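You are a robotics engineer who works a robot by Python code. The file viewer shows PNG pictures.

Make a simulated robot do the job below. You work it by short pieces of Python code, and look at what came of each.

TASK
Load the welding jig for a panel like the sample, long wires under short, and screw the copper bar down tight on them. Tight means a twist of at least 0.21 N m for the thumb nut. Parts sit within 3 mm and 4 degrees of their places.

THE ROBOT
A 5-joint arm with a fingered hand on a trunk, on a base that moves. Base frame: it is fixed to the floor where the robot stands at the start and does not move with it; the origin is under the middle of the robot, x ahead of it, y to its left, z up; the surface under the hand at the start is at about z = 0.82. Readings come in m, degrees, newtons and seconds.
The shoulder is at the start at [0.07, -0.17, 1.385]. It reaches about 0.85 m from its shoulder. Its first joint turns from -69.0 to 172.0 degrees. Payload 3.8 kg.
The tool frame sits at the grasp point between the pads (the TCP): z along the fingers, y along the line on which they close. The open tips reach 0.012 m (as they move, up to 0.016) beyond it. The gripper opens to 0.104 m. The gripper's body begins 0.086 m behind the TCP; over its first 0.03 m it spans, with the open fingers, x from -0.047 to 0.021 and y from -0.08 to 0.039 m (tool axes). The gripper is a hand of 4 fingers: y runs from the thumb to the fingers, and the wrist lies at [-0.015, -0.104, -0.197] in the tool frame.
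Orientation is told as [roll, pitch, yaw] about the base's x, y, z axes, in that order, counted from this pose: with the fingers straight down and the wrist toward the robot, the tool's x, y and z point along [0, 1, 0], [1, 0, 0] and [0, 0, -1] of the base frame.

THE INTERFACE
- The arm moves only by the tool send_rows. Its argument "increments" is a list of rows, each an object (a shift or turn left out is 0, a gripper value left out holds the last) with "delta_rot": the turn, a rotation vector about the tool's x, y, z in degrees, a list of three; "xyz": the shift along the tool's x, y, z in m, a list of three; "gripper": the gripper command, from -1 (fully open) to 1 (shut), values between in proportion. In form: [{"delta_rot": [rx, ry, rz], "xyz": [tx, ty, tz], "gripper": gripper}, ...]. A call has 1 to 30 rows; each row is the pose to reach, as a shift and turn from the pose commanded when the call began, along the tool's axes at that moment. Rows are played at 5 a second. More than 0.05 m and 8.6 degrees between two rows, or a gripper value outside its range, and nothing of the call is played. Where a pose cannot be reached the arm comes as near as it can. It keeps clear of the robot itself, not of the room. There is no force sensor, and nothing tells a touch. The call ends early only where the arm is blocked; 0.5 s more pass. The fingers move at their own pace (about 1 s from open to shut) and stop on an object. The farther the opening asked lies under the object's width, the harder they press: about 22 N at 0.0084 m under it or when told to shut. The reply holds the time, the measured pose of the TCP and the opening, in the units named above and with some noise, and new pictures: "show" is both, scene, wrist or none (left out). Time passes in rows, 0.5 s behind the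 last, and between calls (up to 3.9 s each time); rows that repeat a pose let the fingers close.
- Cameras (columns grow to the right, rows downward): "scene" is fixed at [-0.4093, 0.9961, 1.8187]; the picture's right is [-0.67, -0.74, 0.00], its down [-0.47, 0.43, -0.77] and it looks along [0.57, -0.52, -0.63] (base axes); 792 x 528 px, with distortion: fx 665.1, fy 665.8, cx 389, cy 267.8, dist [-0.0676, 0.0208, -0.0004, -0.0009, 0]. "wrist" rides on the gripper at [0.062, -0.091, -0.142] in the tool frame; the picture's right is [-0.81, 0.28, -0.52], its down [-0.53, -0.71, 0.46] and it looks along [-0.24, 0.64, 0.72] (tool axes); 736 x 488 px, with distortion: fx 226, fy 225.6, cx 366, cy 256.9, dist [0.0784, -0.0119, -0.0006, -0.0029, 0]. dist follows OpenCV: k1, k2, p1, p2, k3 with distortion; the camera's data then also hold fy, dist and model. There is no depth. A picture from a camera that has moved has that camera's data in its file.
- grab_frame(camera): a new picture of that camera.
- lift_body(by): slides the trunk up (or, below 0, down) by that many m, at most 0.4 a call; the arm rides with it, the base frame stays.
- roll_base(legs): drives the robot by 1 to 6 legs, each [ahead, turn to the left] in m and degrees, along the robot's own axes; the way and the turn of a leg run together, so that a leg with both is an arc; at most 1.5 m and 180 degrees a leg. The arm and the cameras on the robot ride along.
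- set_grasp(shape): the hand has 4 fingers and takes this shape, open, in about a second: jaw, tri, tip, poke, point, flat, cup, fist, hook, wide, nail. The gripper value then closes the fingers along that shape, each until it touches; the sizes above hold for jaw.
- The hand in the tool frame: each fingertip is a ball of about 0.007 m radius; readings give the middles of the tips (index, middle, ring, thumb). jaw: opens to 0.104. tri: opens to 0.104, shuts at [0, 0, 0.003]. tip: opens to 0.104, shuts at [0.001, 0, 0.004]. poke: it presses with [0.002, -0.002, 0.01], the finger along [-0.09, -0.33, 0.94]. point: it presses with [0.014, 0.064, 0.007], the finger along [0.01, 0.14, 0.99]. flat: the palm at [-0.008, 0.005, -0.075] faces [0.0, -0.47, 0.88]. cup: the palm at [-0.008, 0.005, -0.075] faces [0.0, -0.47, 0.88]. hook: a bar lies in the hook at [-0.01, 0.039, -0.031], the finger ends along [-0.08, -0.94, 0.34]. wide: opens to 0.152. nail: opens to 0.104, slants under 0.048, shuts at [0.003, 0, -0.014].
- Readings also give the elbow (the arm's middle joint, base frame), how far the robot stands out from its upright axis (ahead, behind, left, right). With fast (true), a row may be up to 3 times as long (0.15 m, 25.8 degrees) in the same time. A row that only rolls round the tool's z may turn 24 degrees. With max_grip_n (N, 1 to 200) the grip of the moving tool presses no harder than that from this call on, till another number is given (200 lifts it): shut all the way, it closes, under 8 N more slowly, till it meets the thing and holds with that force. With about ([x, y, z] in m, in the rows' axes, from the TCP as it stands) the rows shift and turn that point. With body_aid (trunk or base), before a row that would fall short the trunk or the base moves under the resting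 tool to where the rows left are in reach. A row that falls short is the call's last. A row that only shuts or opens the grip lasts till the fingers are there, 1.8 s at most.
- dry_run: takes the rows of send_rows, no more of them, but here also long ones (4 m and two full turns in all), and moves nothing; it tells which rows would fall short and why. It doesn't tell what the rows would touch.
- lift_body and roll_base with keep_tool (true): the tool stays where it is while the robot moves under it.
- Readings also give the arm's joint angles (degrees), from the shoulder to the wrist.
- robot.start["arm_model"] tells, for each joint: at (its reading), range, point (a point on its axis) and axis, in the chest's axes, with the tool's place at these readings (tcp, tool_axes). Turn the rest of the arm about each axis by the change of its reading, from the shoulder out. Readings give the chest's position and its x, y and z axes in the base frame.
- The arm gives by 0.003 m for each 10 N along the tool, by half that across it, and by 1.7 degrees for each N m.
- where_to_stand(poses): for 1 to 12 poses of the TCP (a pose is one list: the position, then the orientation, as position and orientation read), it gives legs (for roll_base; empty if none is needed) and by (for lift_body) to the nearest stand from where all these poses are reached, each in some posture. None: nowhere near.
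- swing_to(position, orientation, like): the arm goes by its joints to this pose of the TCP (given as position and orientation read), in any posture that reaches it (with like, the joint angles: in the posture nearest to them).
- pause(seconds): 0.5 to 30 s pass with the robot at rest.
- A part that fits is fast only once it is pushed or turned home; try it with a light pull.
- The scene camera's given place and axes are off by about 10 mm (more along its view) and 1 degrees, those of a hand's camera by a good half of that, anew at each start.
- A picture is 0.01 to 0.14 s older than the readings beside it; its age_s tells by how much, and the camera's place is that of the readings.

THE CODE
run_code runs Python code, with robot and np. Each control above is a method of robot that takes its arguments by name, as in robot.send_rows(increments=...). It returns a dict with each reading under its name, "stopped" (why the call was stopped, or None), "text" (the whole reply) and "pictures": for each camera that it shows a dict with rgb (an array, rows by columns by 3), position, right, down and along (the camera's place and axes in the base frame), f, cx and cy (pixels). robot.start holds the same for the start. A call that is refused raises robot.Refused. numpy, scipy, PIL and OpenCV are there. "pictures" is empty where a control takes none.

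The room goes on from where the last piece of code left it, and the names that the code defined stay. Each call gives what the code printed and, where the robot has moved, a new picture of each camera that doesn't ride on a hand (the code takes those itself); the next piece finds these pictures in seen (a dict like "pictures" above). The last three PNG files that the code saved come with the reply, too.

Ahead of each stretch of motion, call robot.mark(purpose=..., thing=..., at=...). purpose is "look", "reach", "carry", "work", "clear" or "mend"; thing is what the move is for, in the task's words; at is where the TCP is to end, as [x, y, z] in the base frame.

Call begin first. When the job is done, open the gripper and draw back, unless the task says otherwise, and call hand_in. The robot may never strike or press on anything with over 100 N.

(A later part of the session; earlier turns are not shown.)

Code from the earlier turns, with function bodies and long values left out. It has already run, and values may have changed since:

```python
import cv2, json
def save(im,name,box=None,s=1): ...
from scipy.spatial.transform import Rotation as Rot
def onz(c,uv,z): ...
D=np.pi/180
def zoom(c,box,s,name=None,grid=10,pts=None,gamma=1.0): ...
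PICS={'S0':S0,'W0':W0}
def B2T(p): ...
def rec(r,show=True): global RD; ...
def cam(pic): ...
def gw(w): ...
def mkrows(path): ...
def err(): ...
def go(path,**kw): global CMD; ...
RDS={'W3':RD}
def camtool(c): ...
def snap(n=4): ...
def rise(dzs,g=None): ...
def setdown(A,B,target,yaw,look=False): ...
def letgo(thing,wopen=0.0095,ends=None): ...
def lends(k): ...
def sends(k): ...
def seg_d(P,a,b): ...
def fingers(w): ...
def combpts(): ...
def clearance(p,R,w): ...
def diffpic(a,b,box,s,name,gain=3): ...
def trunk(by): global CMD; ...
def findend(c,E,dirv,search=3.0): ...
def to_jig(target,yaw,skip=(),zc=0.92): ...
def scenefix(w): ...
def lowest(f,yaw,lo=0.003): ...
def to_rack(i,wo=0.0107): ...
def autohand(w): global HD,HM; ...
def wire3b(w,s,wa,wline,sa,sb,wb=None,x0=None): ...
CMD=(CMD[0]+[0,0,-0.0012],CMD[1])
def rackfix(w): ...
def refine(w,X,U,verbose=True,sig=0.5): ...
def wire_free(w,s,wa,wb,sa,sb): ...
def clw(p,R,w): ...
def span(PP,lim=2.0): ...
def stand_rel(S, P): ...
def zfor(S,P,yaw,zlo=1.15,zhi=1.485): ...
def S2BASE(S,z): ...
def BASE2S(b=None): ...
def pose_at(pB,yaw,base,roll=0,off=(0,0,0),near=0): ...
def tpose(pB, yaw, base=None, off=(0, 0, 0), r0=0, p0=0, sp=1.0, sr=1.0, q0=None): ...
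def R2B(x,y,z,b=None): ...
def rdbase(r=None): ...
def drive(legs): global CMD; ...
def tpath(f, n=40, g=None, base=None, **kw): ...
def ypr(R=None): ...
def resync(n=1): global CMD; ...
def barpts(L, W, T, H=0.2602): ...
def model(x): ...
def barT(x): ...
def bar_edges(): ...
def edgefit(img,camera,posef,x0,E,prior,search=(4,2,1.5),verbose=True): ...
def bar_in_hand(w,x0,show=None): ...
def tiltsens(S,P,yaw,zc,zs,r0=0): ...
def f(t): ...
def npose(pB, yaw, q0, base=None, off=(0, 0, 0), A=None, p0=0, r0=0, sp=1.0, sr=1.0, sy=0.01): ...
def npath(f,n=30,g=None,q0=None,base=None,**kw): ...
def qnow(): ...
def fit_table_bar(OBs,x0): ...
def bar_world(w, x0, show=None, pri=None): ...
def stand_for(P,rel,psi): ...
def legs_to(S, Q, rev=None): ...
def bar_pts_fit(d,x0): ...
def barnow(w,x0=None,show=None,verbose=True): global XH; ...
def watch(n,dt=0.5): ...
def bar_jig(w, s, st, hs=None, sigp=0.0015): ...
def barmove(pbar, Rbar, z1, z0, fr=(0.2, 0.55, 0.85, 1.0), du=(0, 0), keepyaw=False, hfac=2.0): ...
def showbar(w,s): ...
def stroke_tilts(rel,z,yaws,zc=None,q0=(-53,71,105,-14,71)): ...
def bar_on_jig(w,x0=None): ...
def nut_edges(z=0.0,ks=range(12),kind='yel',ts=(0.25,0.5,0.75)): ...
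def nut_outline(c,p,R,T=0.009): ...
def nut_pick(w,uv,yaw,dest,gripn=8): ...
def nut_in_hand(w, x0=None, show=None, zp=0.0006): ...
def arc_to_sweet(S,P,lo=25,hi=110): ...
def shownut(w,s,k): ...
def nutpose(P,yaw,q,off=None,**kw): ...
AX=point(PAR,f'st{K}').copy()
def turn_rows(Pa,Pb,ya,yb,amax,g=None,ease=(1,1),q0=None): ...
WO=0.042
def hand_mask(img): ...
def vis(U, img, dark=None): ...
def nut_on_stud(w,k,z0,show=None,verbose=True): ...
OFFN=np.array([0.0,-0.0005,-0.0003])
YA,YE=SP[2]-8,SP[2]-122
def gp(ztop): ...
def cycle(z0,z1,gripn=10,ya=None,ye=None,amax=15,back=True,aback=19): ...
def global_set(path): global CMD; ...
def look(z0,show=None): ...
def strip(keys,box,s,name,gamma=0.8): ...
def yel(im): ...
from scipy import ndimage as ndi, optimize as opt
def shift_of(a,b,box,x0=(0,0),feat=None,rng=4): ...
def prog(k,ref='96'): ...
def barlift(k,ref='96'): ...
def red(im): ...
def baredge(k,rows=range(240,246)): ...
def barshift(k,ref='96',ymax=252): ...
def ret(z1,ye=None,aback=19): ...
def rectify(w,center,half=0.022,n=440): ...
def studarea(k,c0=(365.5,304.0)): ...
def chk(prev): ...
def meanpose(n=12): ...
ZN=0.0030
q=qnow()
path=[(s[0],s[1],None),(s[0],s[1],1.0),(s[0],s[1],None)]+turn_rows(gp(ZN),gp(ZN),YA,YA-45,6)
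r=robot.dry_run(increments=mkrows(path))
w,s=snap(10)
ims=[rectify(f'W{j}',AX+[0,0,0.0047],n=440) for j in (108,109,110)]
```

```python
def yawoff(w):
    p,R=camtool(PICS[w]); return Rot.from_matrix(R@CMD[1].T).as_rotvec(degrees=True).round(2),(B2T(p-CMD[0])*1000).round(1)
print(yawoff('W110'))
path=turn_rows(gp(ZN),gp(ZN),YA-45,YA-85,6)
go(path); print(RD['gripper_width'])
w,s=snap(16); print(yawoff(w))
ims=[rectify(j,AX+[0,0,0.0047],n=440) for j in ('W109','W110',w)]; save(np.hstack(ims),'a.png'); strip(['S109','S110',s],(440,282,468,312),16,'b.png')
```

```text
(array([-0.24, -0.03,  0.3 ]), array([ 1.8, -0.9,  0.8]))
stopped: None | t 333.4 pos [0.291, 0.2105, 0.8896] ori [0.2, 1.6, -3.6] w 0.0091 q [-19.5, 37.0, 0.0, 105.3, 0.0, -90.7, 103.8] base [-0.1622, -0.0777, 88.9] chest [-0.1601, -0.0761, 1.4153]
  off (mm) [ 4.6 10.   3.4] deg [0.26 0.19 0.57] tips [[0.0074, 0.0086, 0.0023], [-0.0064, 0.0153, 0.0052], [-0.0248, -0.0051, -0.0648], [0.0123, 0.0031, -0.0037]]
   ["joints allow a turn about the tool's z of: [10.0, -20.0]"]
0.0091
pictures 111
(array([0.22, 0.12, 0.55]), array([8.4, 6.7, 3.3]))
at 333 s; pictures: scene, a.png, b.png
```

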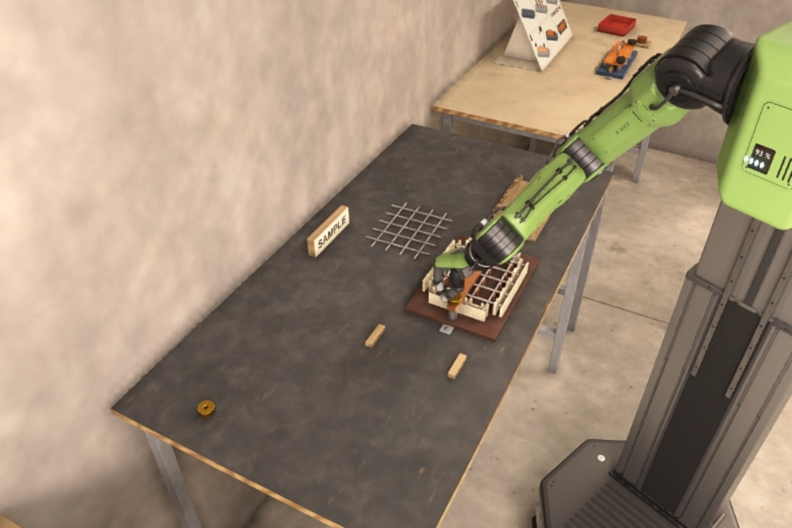

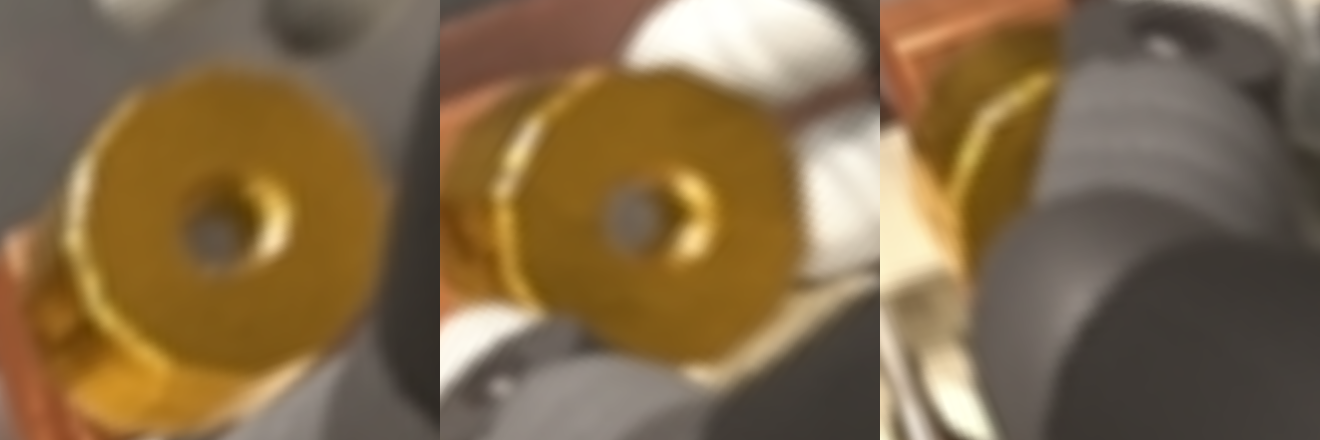

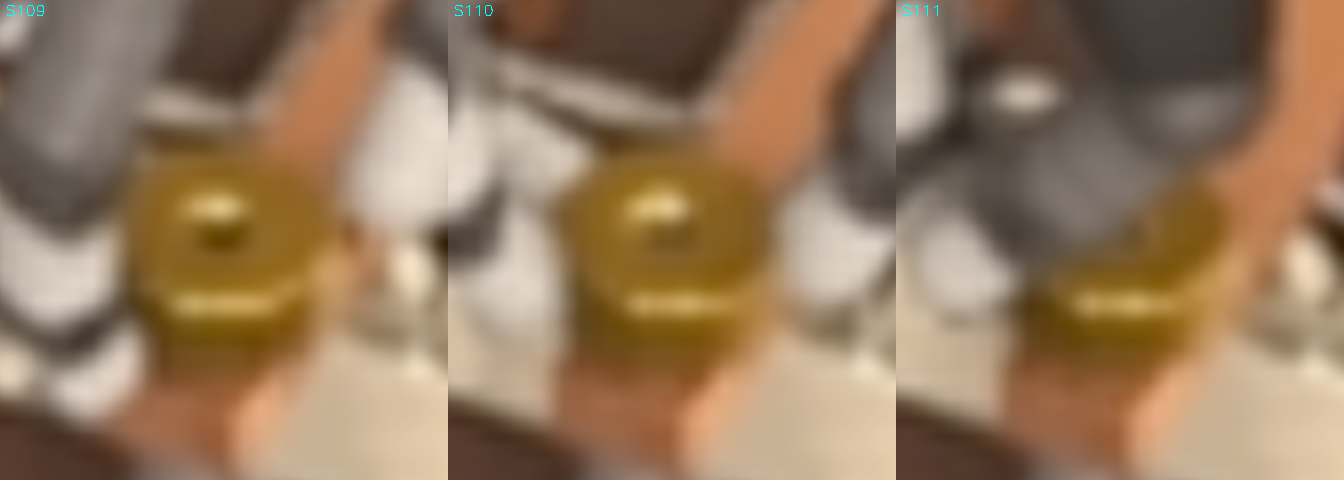

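```python
zoom(PICS['W111'],(300,240,430,370),7,'a.png',10,gamma=0.7); zoom(PICS['S111'],(425,260,485,325),14,'b.png',10,gamma=0.8)
p,R=camtool(PICS['W111']); print('nut top in tool',(R.T@(AX+[0,0,0.0047]-p)*1000).round(1))
p,R=camtool(PICS['W110']); print('nut top in tool',(R.T@(AX+[0,0,0.0047]-p)*1000).round(1))
```

```text
nut top in tool [-8.3 -4.6 -0.4]
nut top in tool [ 1.8 -0.5 -3. ]
at 333 s; pictures: a.png, b.png
```

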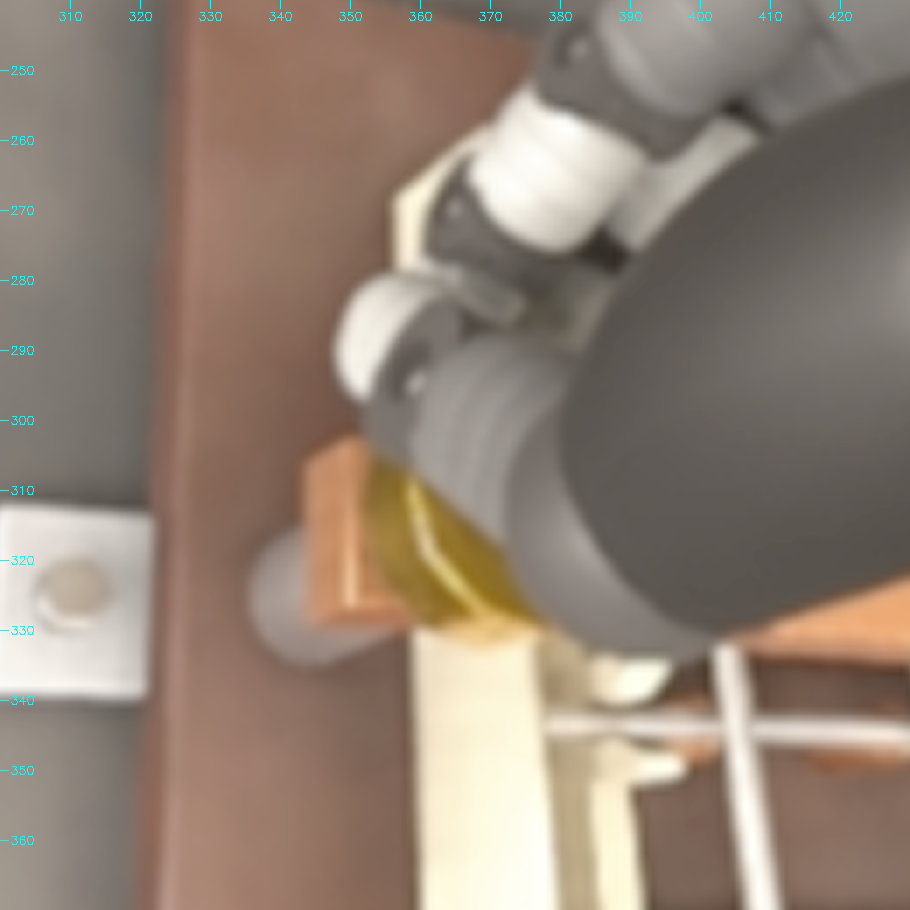

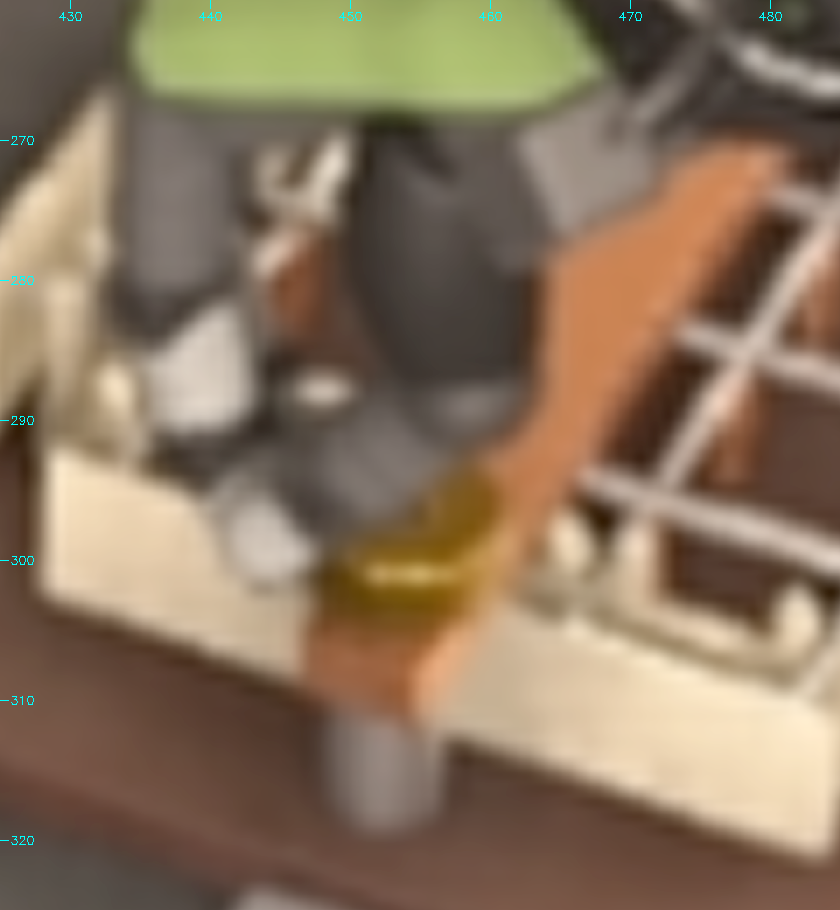

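```python
p,R=camtool(PICS['W111']); e=p-CMD[0]; q=qnow(); y=ypr()[0]; print(y,e)
off=OFFN+[0,0,0.005]; P0=CMD[0]+CMD[1]@off; side=np.array([e[0],e[1],0])
path=[]
for d,g in ((side*0.8+[0,0,0.003],None),(side+[0,0,0.010],None),(side+[0,0,0.018],None)):
    s=nutpose(P0+d,y,q); path.append((s[0],s[1],g))
s=nutpose(P0+side+[0,0,0.020],y,q); path.append((s[0],s[1],gw(0.046)))
Pa=P0+side+[0,0,0.020]; Pb=gp(ZN)+[0,0,0.016]; YT=YA-15
path+=turn_rows(Pa,Pb,y,YT,8.3)
r=robot.dry_run(increments=mkrows(path)); print(len(path),r['text'][:100])
robot.mark(purpose='mend',thing='thumb nut',at=np.array(path[-1][0]).tolist())
go(path)
w,s=snap(12); print(yawoff(w))
ims=[rectify(j,AX+[0,0,0.0047],n=440) for j in ('W109','W110',w)]; save(np.hstack(ims),'a.png'); strip(['S109','S110','S111',s],(440,282,468,312),14,'b.png')
```

```text
-24.780463044426213 [0.0055 0.0093 0.0033]
15 every row is in reach
fingertips at the last pose, as now bent (base frame): [[0.284, 0.214, 0.901],
stopped: None | t 336.7 pos [0.2852, 0.2029, 0.9048] ori [0.2, -0.9, 65.9] w 0.0457 q [-46.6, 61.6, 0.0, 108.1, 0.0, -33.8, 79.3] base [-0.1622, -0.0777, 88.9] chest [-0.1629, -0.0787, 1.415]
  off (mm) [-0.8  2.   2.6] deg [0.16 0.05 0.08] tips [[0.0079, 0.0297, 0.004], [-0.0079, 0.0296, 0.0034], [-0.0247, -0.0074, -0.0554], [0.0006, -0.0311, 0.0027]]
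   ["joints allow a turn about the tool's z of: [90.0, -10.0]"]
pictures 112
(array([ 0.26, -0.01,  0.05]), array([1. , 2.3, 2.7]))
at 337 s; pictures: scene, a.png, b.png
```

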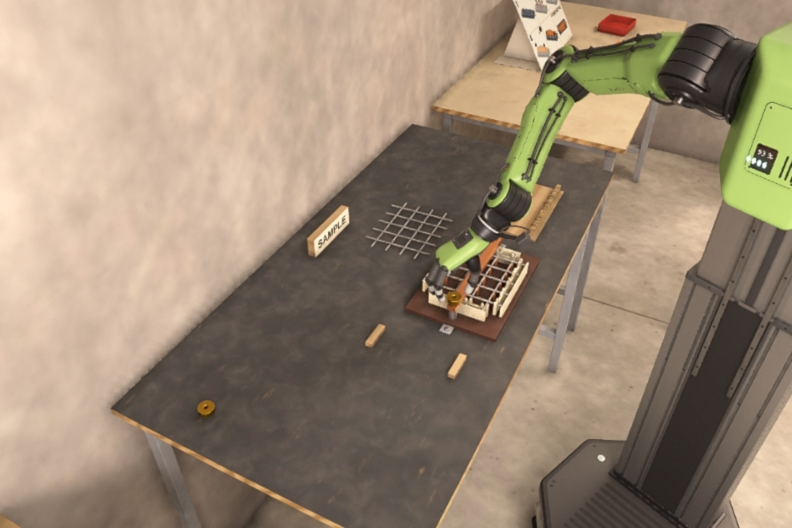

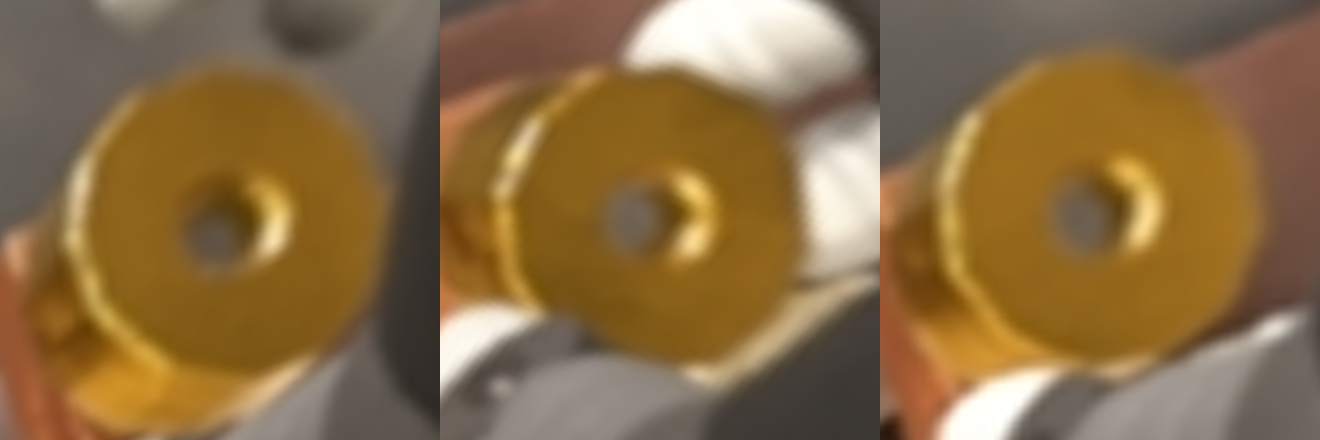

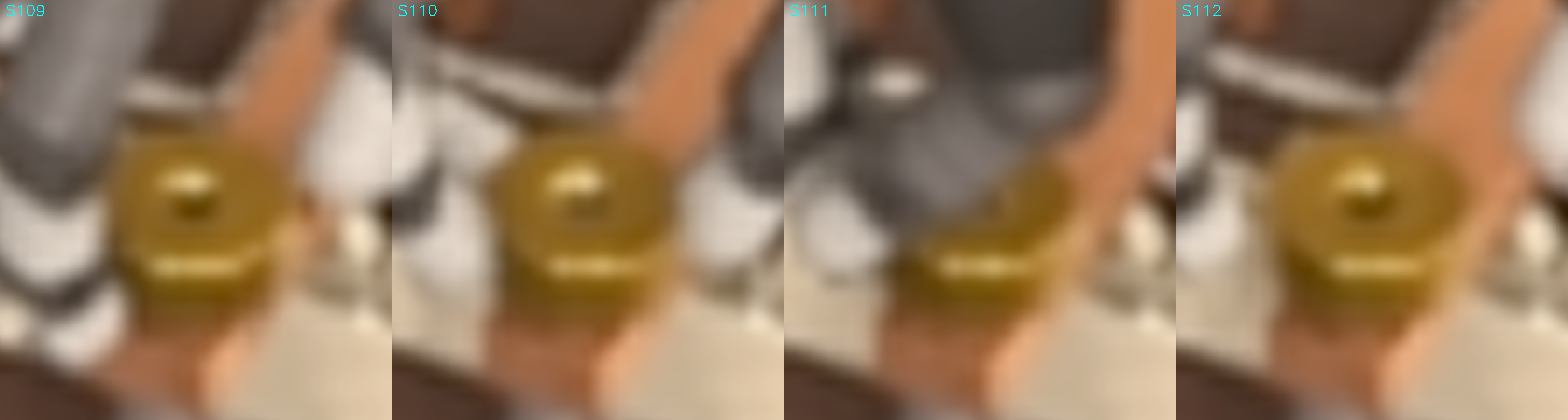

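```python
def nutangle(w,center=None,ranges=((-50,120),(130,250)),show=None):
    center=AX+[0,0,0.0047] if center is None else center
    n=440; im=rectify(w,center,n=n).astype(float); s=im.sum(2)+1; Y=(im[...,1]-im[...,2])/s; L=im[...,1]
    c=np.array([220.,220.]); m=(Y>0.2); 
    out=None
    for it in range(4):
        A=[];Rr=[];G=[]
        for g,(a0,a1) in enumerate(ranges):
            for a in np.arange(a0,a1,1.5):
                rr=np.arange(135,185,0.5) if it else np.arange(120,200,0.5); xs=c[0]+rr*np.cos(a*D); ys=c[1]-rr*np.sin(a*D)
                if g==0:
                    v=-np.gradient(ndi.gaussian_filter1d(ndi.map_coordinates(Y,[ys,xs],order=1),4)); ok=v.max()>0.002
                else:
                    v=ndi.gaussian_filter1d(ndi.map_coordinates(L,[ys,xs],order=1),3); v=v-np.median(v); ok=v.max()>20
                if not ok: continue
                i=v.argmax(); ww=np.clip(v-0.6*v.max(),0,None)*(np.abs(rr-rr[i])<12); A.append(a*D); Rr.append((ww*rr).sum()/ww.sum()); G.append(g)
        A,Rr,G=map(np.array,(A,Rr,G))
        if it<3:
            M=np.c_[np.cos(A),np.sin(A),G==0,G==1]; x=opt.least_squares(lambda x:M@x-Rr,[0,0,155,155],loss='soft_l1',f_scale=2).x; c+=[x[0],-x[1]]
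    res=[]
    for g in (0,1):
        a,r=A[G==g],Rr[G==g]
        if len(a)<20: res.append((np.nan,0)); continue
        t=(a-a.mean()); M=np.c_[np.cos(12*a),np.sin(12*a),np.ones_like(a),t,t**2,t**3]
        x=opt.least_squares(lambda x:M@x-r,[0,0,155,0,0,0],loss='cauchy',f_scale=1.2).x; res.append(((np.arctan2(x[1],x[0])/12/D)%30,np.hypot(x[0],x[1])))
    return np.round(res,1).ravel(),((c-220)/10*[1,-1]).round(1)
for k in [99,100,101,102,103,104,105,107,108,109,110,112]: print(k,*nutangle(f'W{k}'))
```

```text
99 [5.6 1.  5.5 1.3] [3.4 1.1]
100 [14.6  1.1 13.3  1.5] [2.3 0.8]
101 [19.5  1.6 19.2  1.9] [2.3 0.8]
102 [ 1.8  1.8 28.6  2.1] [1.8 0.8]
103 [10.6  1.6 11.9  1.7] [1.5 0.3]
104 [18.7  1.6 16.6  1.4] [1.7 0.4]
105 [27.9  1.2 26.1  1.5] [1.3 1.2]
107 [9.7 1.9 7.2 2.3] [ 0.2 -1.6]
108 [8.3 1.1 4.9 1.5] [ 0.1 -1. ]
109 [5.6 1.3 3.8 1.3] [ 1.  -0.6]
110 [22.   1.8 18.7  0.8] [-0.8 -0.2]
112 [22.8  1.2 17.8  1.3] [-0.2  0.3]
at 337 s; pictures: none, as the robot has not moved
```

```python
ZN=0.0015; OFFT=OFFN+[-0.002,0,0.005]
def tpath(Pa,Pb,ya,yb,amax,q0=None,g=None):
    return npath(lambda t:dict(pB=Pa+(Pb-Pa)*t,yaw=ya+(yb-ya)*t,off=OFFT),n=10,g=g,dmax=0.04,amax=amax,ease=(1,1),q0=q0)
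q=qnow(); path=[]
for dz,g in ((0.009,gw(WO)),(0.003,None),(0,None),(0,1.0),(0,None)):
    s=npose(gp(ZN)+[0,0,dz],YT,q,off=OFFT); path.append((s[0],s[1],g))
path+=tpath(gp(ZN),gp(ZN),YT,YT-32,6)
r=robot.dry_run(increments=mkrows(path)); print(len(path),r['text'][:100])
robot.mark(purpose='work',thing='thumb nut',at=np.array(path[-1][0]).tolist())
go(path,max_grip_n=200); print(RD['gripper_width'])
w,s=snap(16); print(yawoff(w),nutangle(w))
ims=[rectify(j,AX+[0,0,0.0047],n=440) for j in ('W110','W112',w)]; save(np.hstack(ims),'a.png'); strip(['S110','S112',s],(440,282,468,312),14,'b.png'); zoom(PICS[w],(320,260,410,350),10,'c.png',10,gamma=0.7)
```

```text
13 every row is in reach
fingertips at the last pose, as now bent (base frame): [[0.307, 0.227, 0.882],
stopped: None | t 340.7 pos [0.2829, 0.21, 0.8864] ori [0.6, 0.2, 34.5] w 0.0196 q [-33.0, 45.3, 0.0, 108.9, 0.0, -61.5, 85.1] base [-0.1622, -0.0776, 89.0] chest [-0.1635, -0.0768, 1.4146]
  off (mm) [-2.2  7.6  1.7] deg [0.47 0.36 0.68] tips [[0.0086, 0.0102, 0.0017], [-0.0099, 0.0187, 0.0044], [-0.0253, -0.004, -0.0658], [0.006, -0.0152, 0.0024]]
   ["joints allow a turn about the tool's z of: [10.0, 0.0]"]
0.0196
pictures 113
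(array([0.48, 0.28, 0.64]), array([0.9, 7.7, 1.8])) (array([23.1,  2.2,  nan,  0. ]), array([0., 0.]))
at 341 s; pictures: scene, a.png, b.png, c.png
```

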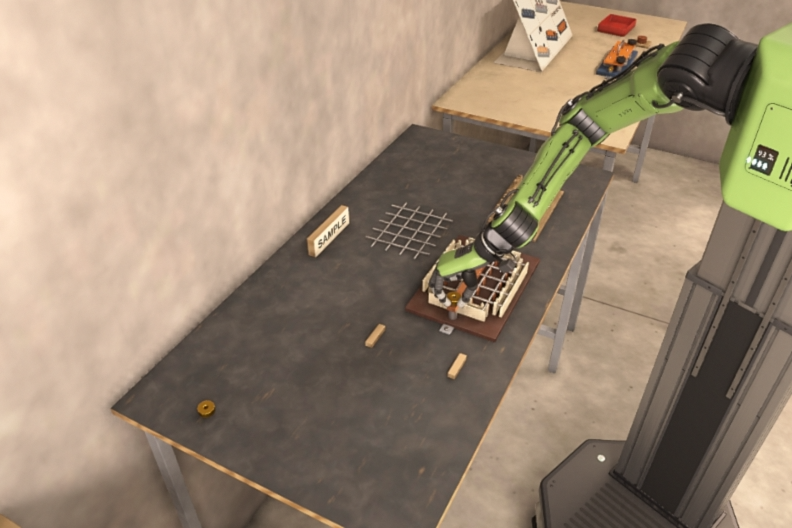

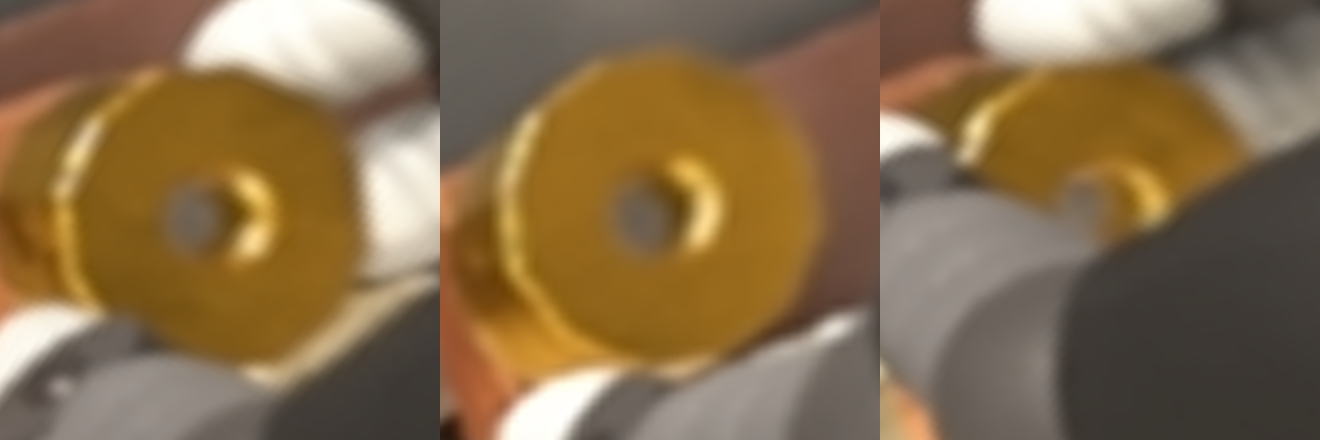

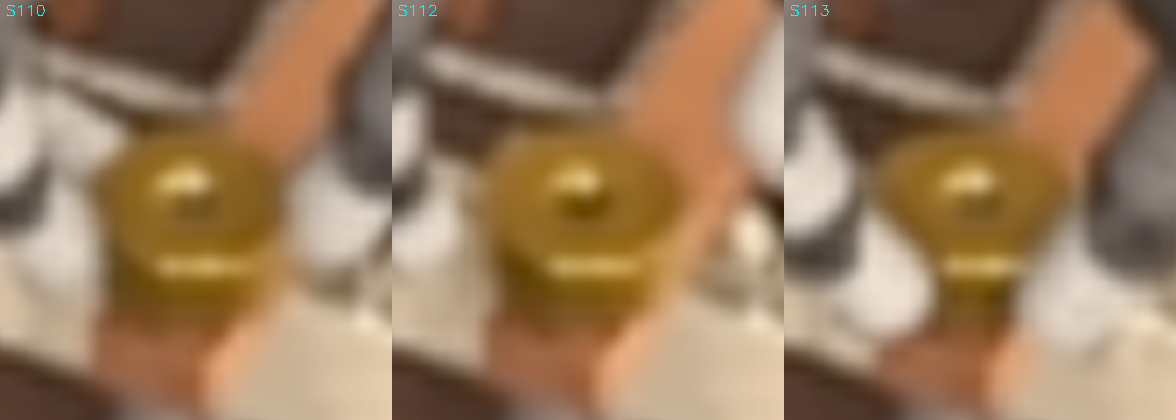

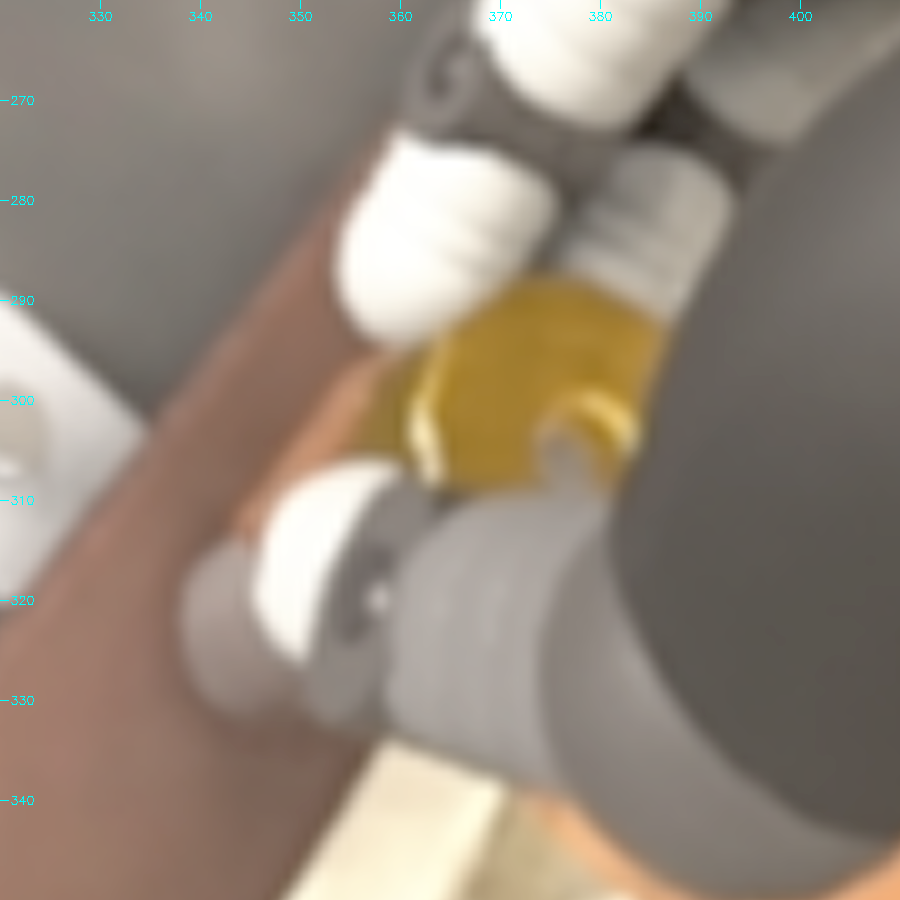

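```python
go([(CMD[0],CMD[1],gw(WO)),(CMD[0],CMD[1],None)])
w,s=snap(16); print(yawoff(w),nutangle(w))
for k in (109,110,111,112,113,114):
    im=PICS[f'S{k}']['rgb'].astype(float); g=im[...,1]/np.median(im[310:325,460:480,1])*200
    print(k,g[299:304,452:457].round(0).astype(int).tolist(), g[293:298,452:455].round(0).astype(int).tolist())
ims=[rectify(j,AX+[0,0,0.0047],n=440) for j in ('W110','W112',w)]; save(np.hstack(ims),'a.png'); strip(['S110','S112',s],(440,282,468,312),14,'b.png')
```

```text
stopped: None | t 343.4 pos [0.2861, 0.204, 0.8863] ori [0.1, 0.3, 34.0] w 0.0422 q [-33.5, 45.7, 0.0, 108.8, 0.0, -61.9, 85.6] base [-0.1622, -0.0776, 88.9] chest [-0.1629, -0.0782, 1.4155]
  off (mm) [1.  1.6 1.6] deg [-0.    0.16  0.18] tips [[0.0083, 0.0276, 0.0038], [-0.0077, 0.0283, 0.0041], [-0.0249, -0.007, -0.0566], [-0.0006, -0.0286, 0.0034]]
   ["joints allow a turn about the tool's z of: [10.0, 0.0]"]
pictures 114
(array([0.04, 0.12, 0.12]), array([2.2, 1.1, 2.5])) (array([ 6. ,  1.1, 13. ,  1.8]), array([0.9, 0. ]))
109 [[185, 185, 187, 192, 199], [230, 220, 227, 230, 237], [348, 336, 353, 353, 338], [204, 199, 204, 201, 196], [140, 142, 144, 140, 135]] [[194, 192, 189], [237, 272, 277], [317, 388, 417], [213, 201, 208], [178, 128, 111]]
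110 [[190, 186, 186, 186, 179], [224, 219, 224, 233, 212], [319, 319, 336, 362, 317], [190, 195, 205, 212, 200], [143, 152, 150, 150, 157]] [[198, 210, 207], [260, 317, 310], [383, 414, 421], [262, 229, 224], [200, 162, 155]]
111 [[159, 163, 163, 163, 159], [211, 206, 211, 220, 199], [308, 303, 329, 362, 312], [182, 185, 196, 211, 196], [133, 142, 144, 144, 151]] [[220, 230, 222], [218, 225, 230], [227, 215, 208], [218, 204, 180], [182, 173, 159]]
112 [[193, 188, 188, 191, 193], [231, 226, 226, 233, 228], [325, 334, 334, 353, 341], [195, 205, 205, 214, 216], [144, 155, 155, 158, 169]] [[224, 231, 221], [266, 318, 306], [332, 376, 398], [212, 195, 207], [172, 127, 120]]
113 [[189, 189, 189, 189, 180], [223, 225, 228, 240, 216], [321, 331, 345, 376, 326], [192, 201, 204, 204, 187], [144, 151, 144, 120, 146]] [[196, 206, 204], [256, 309, 307], [371, 405, 412], [256, 225, 220], [201, 170, 160]]
114 [[195, 193, 193, 193, 195], [235, 219, 231, 238, 235], [334, 301, 334, 358, 339], [200, 186, 198, 205, 200], [146, 148, 144, 141, 144]] [[205, 207, 205], [264, 296, 280], [372, 407, 386], [249, 216, 200], [191, 151, 141]]
at 343 s; pictures: scene, a.png, b.png
```

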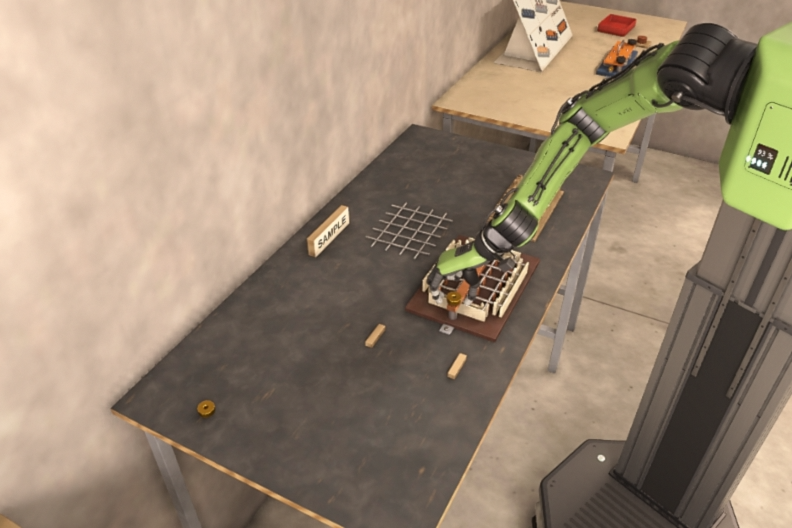

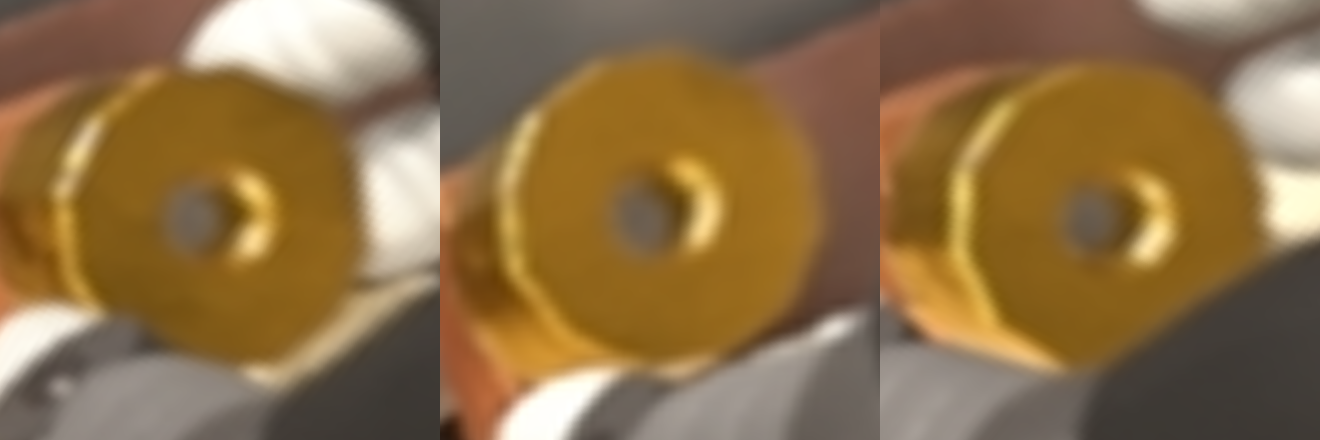

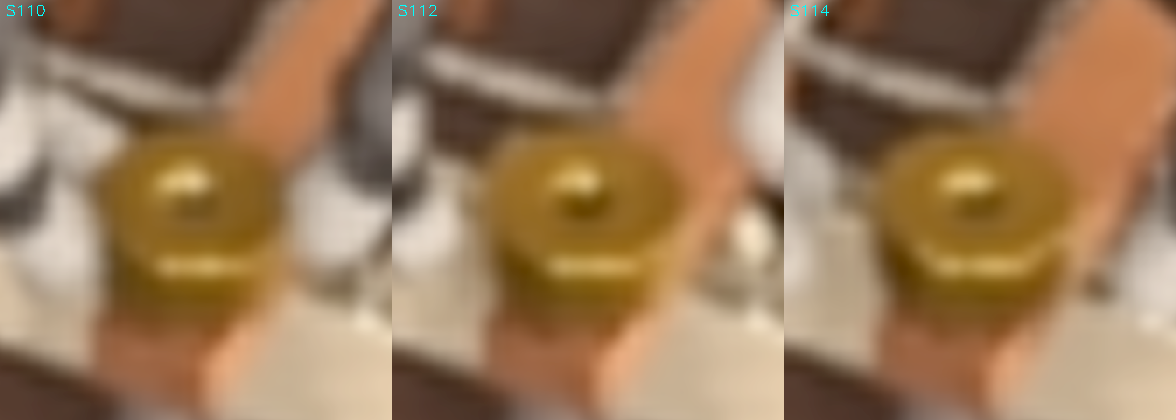

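```python
def holepos(w,uv,z=0.0047):
    c=cam(w); P=onz(c,[uv],AX[2]+z)[0]; p,R=camtool(PICS[w]); return (R.T@(P-p)*1000).round(1),(B2T(P-AX)*1000).round(1)
ims=[zoom(PICS[k],(335,270,400,335),8,None,10,gamma=0.7) for k in ('W106','W110','W114')]; save(np.hstack(ims),'a.png')
for k,uv in (('W106',(367.5,301)),('W110',(368.2,299.3)),('W113',(378.5,303.5))): print(k,holepos(k,uv),RDS[k]['fingertips'])
print(RDS['W114']['fingertips'])
for k in ('W112','W114','W109'):
    p,R=camtool(PICS[k]); print(k,(R.T@(AX+[0,0,0.0047]-p)*1000).round(1))
```

```text
W106 (array([0.4, 0.2, 0.7]), array([ 0.7, -0.6,  4.7])) [[0.0094, 0.0177, 0.0033], [-0.0094, 0.0184, 0.0034], [-0.025, -0.005, -0.0649], [-0.0008, -0.0206, 0.003]]
W110 (array([ 1.9, -0.5, -3. ]), array([-0. ,  0.1,  4.7])) [[0.0086, 0.0179, 0.004], [-0.0089, 0.0162, 0.0031], [-0.0248, -0.0051, -0.0648], [-0.0062, -0.0204, 0.0019]]
W113 (array([-7.6,  0.8, -3.6]), array([2.2, 1.7, 4.7])) [[0.0086, 0.0102, 0.0017], [-0.0099, 0.0187, 0.0044], [-0.0253, -0.004, -0.0658], [0.006, -0.0152, 0.0024]]
[[0.0083, 0.0276, 0.0038], [-0.0077, 0.0283, 0.0041], [-0.0249, -0.007, -0.0566], [-0.0006, -0.0286, 0.0034]]
W112 [-1.3 -1.6 14.9]
W114 [-2.  -1.5 -2.8]
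W109 [0.3 0.3 0.7]
at 343 s; pictures: a.png
```

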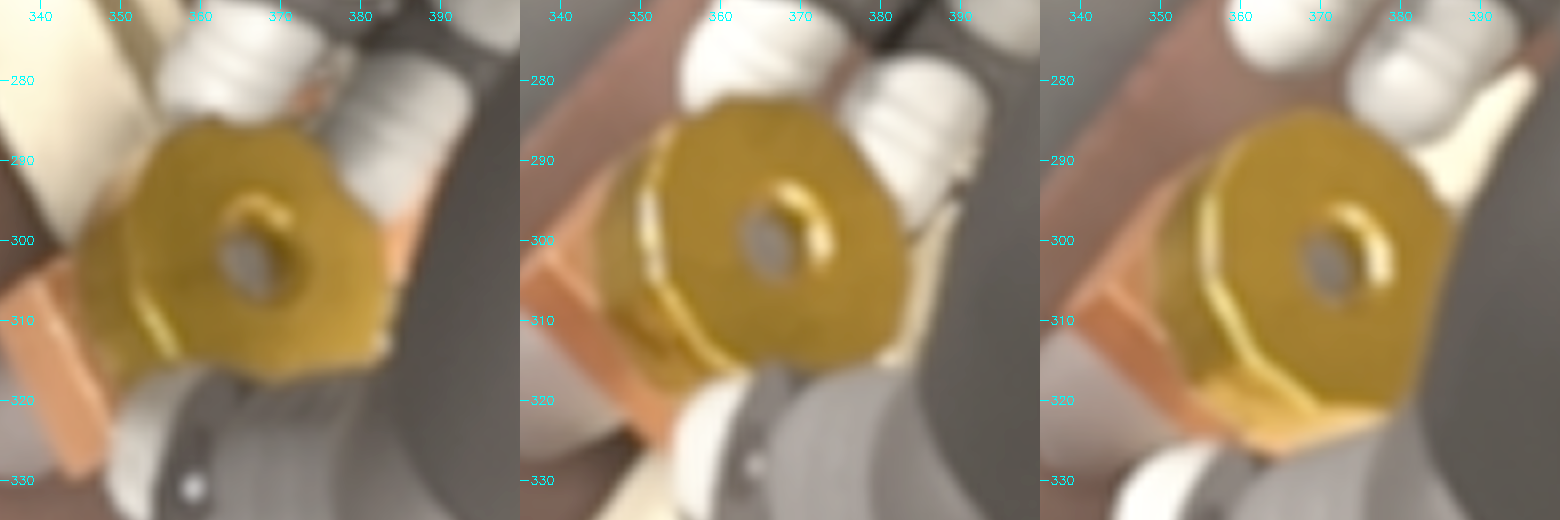

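```python
ZN=0.0025; OFFT=OFFN+[0.0003,0.0008,0.005]; Y=ypr()[0]; q=qnow(); print(Y)
s=npose(gp(ZN),Y,q,off=OFFT); robot.mark(purpose='work',thing='thumb nut',at=np.array(s[0]).tolist())
go([(s[0],s[1],None),(s[0],s[1],1.0),(s[0],s[1],None)],max_grip_n=200)
LOG=[]
def logit():
    w,s=snap(8); p,R=camtool(PICS[w]); a=nutangle(w,ranges=((60,110),(115,215)))
    print('   hand yaw %.1f'%ypr()[0],'give',*yawoff(w),'nut in tool',(R.T@(AX+[0,0,0.0047]-p)*1000).round(1),'angle',a[0]); LOG.append(w); return w
logit()
def tstep(d=10):
    global Y
    q=qnow(); path=[]
    for y in (Y-d/2,Y-d):
        s=npose(gp(ZN),y,q,off=OFFT); path.append((s[0],s[1],None))
    Y-=d; go(path); return logit()
for i in range(2):
    tstep()
    if abs(RD['fingertips'][3][0])>0.005: break
save(np.hstack([rectify(j,AX+[0,0,0.0047],n=400) for j in ['W114']+LOG]),'a.png'); strip(['S114']+['S'+w[1:] for w in LOG],(440,282,468,312),14,'b.png')
```

```text
13.220169200366167
stopped: None | t 345.3 pos [0.2868, 0.2009, 0.8871] ori [0.1, 0.2, 33.8] w 0.0236 q [-34.3, 46.3, 0.0, 109.1, 0.0, -61.7, 86.4] base [-0.1622, -0.0777, 88.9] chest [-0.1629, -0.0784, 1.4155]
  off (mm) [1.1 0.8 1.4] deg [ 0.05  0.1  -0.02] tips [[0.0087, 0.0189, 0.004], [-0.0087, 0.0172, 0.0042], [-0.0255, -0.0051, -0.0615], [0.0003, -0.02, 0.0037]]
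   ["joints allow a turn about the tool's z of: [10.0, -10.0]"]
pictures 115
   hand yaw 13.2 give [0.03 0.09 0.03] [2.2 0.5 1.2] nut in tool [ 0.8 -0.5 -3.1] angle [ 9.7  1.6 10.4  1.9]
stopped: None | t 346.2 pos [0.2865, 0.2011, 0.8871] ori [0.2, 0.8, 23.9] w 0.0229 q [-30.6, 43.3, 0.0, 108.9, 0.0, -70.1, 90.5] base [-0.1622, -0.0776, 88.9] chest [-0.1634, -0.078, 1.4155]
  off (mm) [0.8 1.  1.4] deg [0.11 0.15 0.08] tips [[0.009, 0.0181, 0.0033], [-0.0087, 0.0172, 0.0042], [-0.0245, -0.0047, -0.0647], [-0.003, -0.0202, 0.0034]]
   ["joints allow a turn about the tool's z of: [10.0, -10.0]"]
pictures 116
   hand yaw 3.2 give [0.03 0.1  0.  ] [2.  0.1 1.6] nut in tool [ 1.  -0.5 -2.7] angle [10.4  2.3  9.4  1. ]
stopped: None | t 347.1 pos [0.2865, 0.2013, 0.8872] ori [0.3, 1.2, 13.9] w 0.021 q [-27.1, 40.8, 0.0, 108.3, 0.0, -77.7, 95.4] base [-0.1622, -0.0776, 88.9] chest [-0.1629, -0.0777, 1.4155]
  off (mm) [0.8 1.1 1.5] deg [0.25 0.07 0.07] tips [[0.009, 0.0181, 0.0033], [-0.0073, 0.0176, 0.0038], [-0.0245, -0.0047, -0.0647], [-0.0043, -0.0195, 0.0029]]
   ["joints allow a turn about the tool's z of: [30.0, -10.0]"]
pictures 117
   hand yaw -6.8 give [0.26 0.14 0.1 ] [1.7 0.7 1.5] nut in tool [ 0.4 -0.3 -2.8] angle [6.8 3.  3.6 1.6]
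Traceback (most recent call last):
  File "code194", line 18, in <module>
    save(np.hstack([rectify(j,AX+[0,0,0.0047],n=400) for j in ['W114']+LOG]),'a.png'); strip(['S114']+['S'+w[1:] for w in LOG],(440,282,468,312),14,'b.png')
                    ~~~~~~~^^^^^^^^^^^^^^^^^^^^^^^^^
  File "code181", line 2, in rectify
    c=cam(w); g=np.linspace(-half,half,n); U,V=np.meshgrid(g,-g); P=center+np.stack([U.ravel(),V.ravel(),0*U.ravel()],1)
  File "code15", line 32, in cam
    c=PICS[pic]
      ~~~~^^^^^
TypeError: unhashable type: 'dict'
at 347 s; pictures: scene
```

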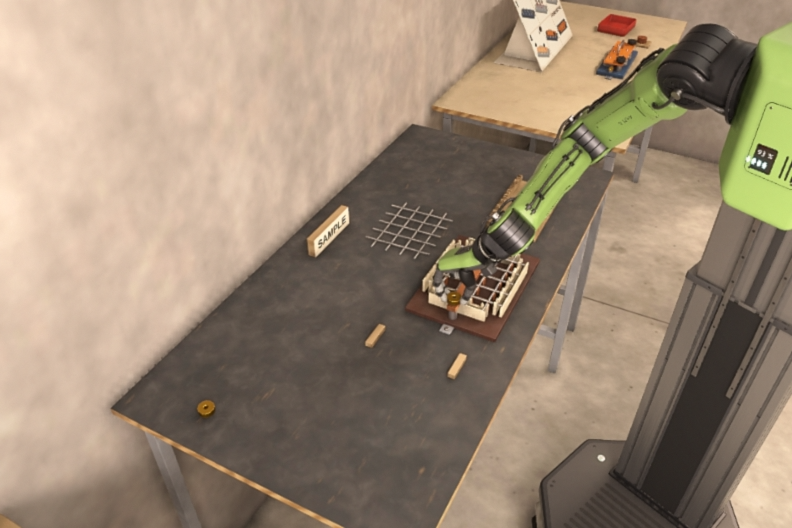

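```python
LOG=[r for r in LOG if isinstance(r,dict)]; TW=['W115','W116','W117']
def logit():
    w,s=snap(8); p,R=camtool(PICS[w]); a=nutangle(w,ranges=((60,110),(115,215)))
    print('   hand yaw %.1f'%ypr()[0],'give',*yawoff(w),'nut in tool',(R.T@(AX+[0,0,0.0047]-p)*1000).round(1),'angle',a[0]); TW.append(w); return w
for i in range(2):
    tstep()
    if abs(RD['fingertips'][3][0])>0.0075 or np.linalg.norm(err()[0][:2])>4: break
def showtw(ws):
    ims=[rectify(j,AX+[0,0,0.0047],n=330) for j in ws]
    for im,j in zip(ims,ws): cv2.putText(im,j,(5,15),0,0.5,(0,255,255),1)
    save(np.hstack(ims),'a.png'); strip(['S'+w[1:] for w in ws],(440,282,468,312),12,'b.png')
showtw(TW[-5:])
```

```text
stopped: None | t 348.0 pos [0.2857, 0.2022, 0.8865] ori [0.1, 1.6, 4.2] w 0.0216 q [-23.5, 38.5, 0.0, 107.1, 0.0, -85.0, 100.0] base [-0.1622, -0.0776, 88.9] chest [-0.1626, -0.0789, 1.4145]
  off (mm) [0.1 2.  0.8] deg [0.09 0.13 0.38] tips [[0.009, 0.0181, 0.0033], [-0.0088, 0.018, 0.0041], [-0.0245, -0.0047, -0.0647], [-0.0029, -0.0202, 0.0029]]
   ["joints allow a turn about the tool's z of: [20.0, -10.0]"]
pictures 118
   hand yaw -16.8 give [0.03 0.04 0.38] [1.9 1.2 1.2] nut in tool [-0.2 -0.3 -3.1] angle [nan  0. nan  0.]
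stopped: None | t 348.8 pos [0.2859, 0.2023, 0.8867] ori [0.1, 1.6, -5.4] w 0.0216 q [-19.9, 36.5, 0.0, 105.3, 0.0, -91.6, 105.1] base [-0.1622, -0.0776, 88.9] chest [-0.1628, -0.0788, 1.4145]
  off (mm) [0.3 2.1 1. ] deg [0.18 0.12 0.78] tips [[0.0096, 0.0175, 0.003], [-0.0088, 0.018, 0.0041], [-0.0245, -0.0047, -0.0647], [-0.0017, -0.0203, 0.0028]]
   ["joints allow a turn about the tool's z of: [10.0, -20.0]"]
pictures 119
   hand yaw -26.8 give [0.13 0.01 0.82] [2.2 1.7 1.1] nut in tool [-0.9 -0.3 -3.1] angle [23.8  2.6  nan  0. ]
at 349 s; pictures: scene, a.png, b.png
```

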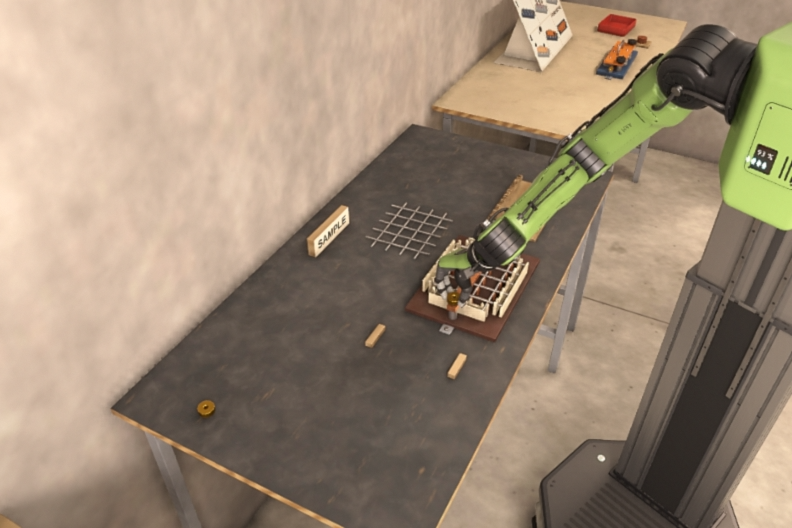

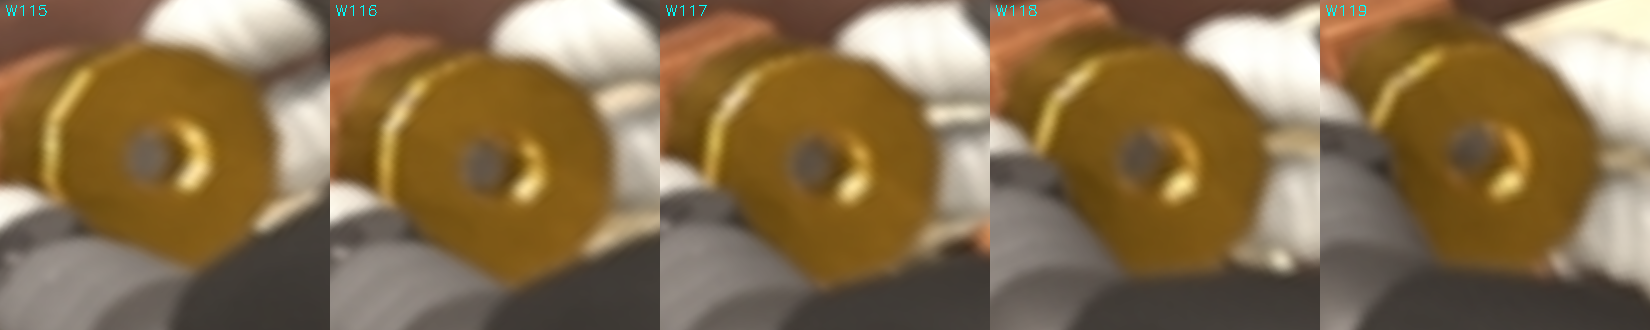

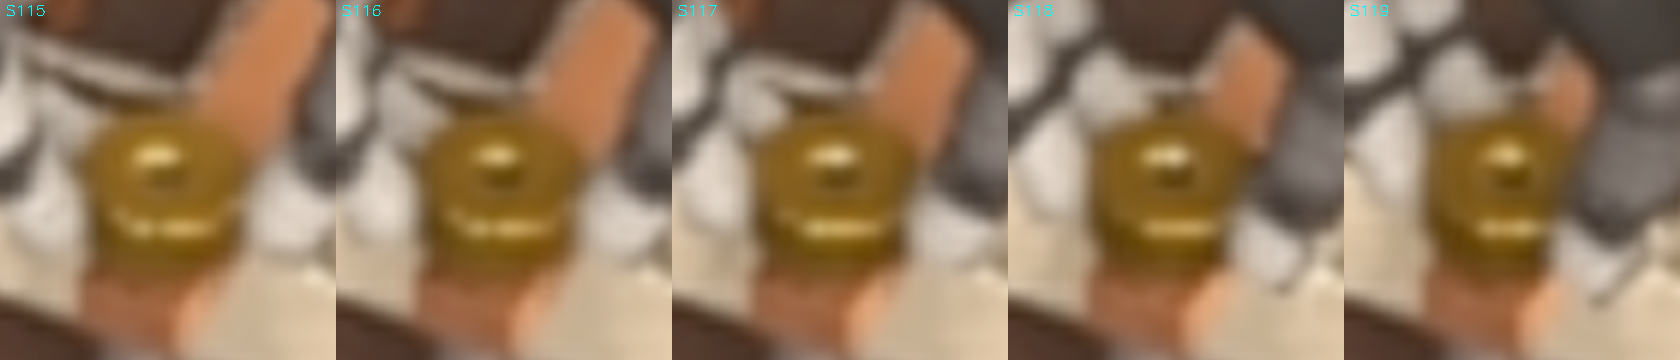

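```python
tstep(5)
go([(CMD[0],CMD[1],gw(WO)),(CMD[0],CMD[1],None)]); logit()
showtw(TW[-4:])
```

```text
stopped: None | t 349.7 pos [0.2874, 0.1979, 0.8862] ori [-0.4, 1.4, -10.7] w 0.0215 q [-18.1, 35.5, 0.0, 104.2, 0.0, -95.2, 107.9] base [-0.1622, -0.0778, 88.9] chest [-0.1626, -0.0806, 1.4152]
  off (mm) [ 1.8 -2.3  0.5] deg [-0.27  0.14  0.49] tips [[0.008, 0.0186, 0.0038], [-0.0101, 0.0149, 0.0028], [-0.0245, -0.0047, -0.0647], [0.0005, -0.0209, 0.0033]]
   ["joints allow a turn about the tool's z of: [0.0, -30.0]"]
pictures 120
   hand yaw -31.8 give [-0.33  0.07  0.45] [ 1.5 -3.   0.6] nut in tool [ 3.4 -2.1 -3.7] angle [nan  0. nan  0.]
stopped: None | t 351.1 pos [0.2871, 0.2025, 0.8876] ori [-0.2, 1.4, -10.9] w 0.0423 q [-17.7, 35.4, 0.0, 104.0, 0.0, -95.3, 108.1] base [-0.1622, -0.0776, 88.9] chest [-0.1628, -0.08, 1.415]
  off (mm) [1.5 2.3 1.9] deg [-0.08  0.1   0.28] tips [[0.0091, 0.028, 0.0037], [-0.0093, 0.0285, 0.0036], [-0.025, -0.0073, -0.0561], [-0.0004, -0.0291, 0.0033]]
   ["joints allow a turn about the tool's z of: [0.0, -30.0]"]
pictures 121
   hand yaw -31.8 give [-0.16  0.08  0.25] [2.7 0.9 1.7] nut in tool [-0.6 -1.  -2.6] angle [25.   0.2 18.1  5.2]
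at 351 s; pictures: scene, a.png, b.png
```

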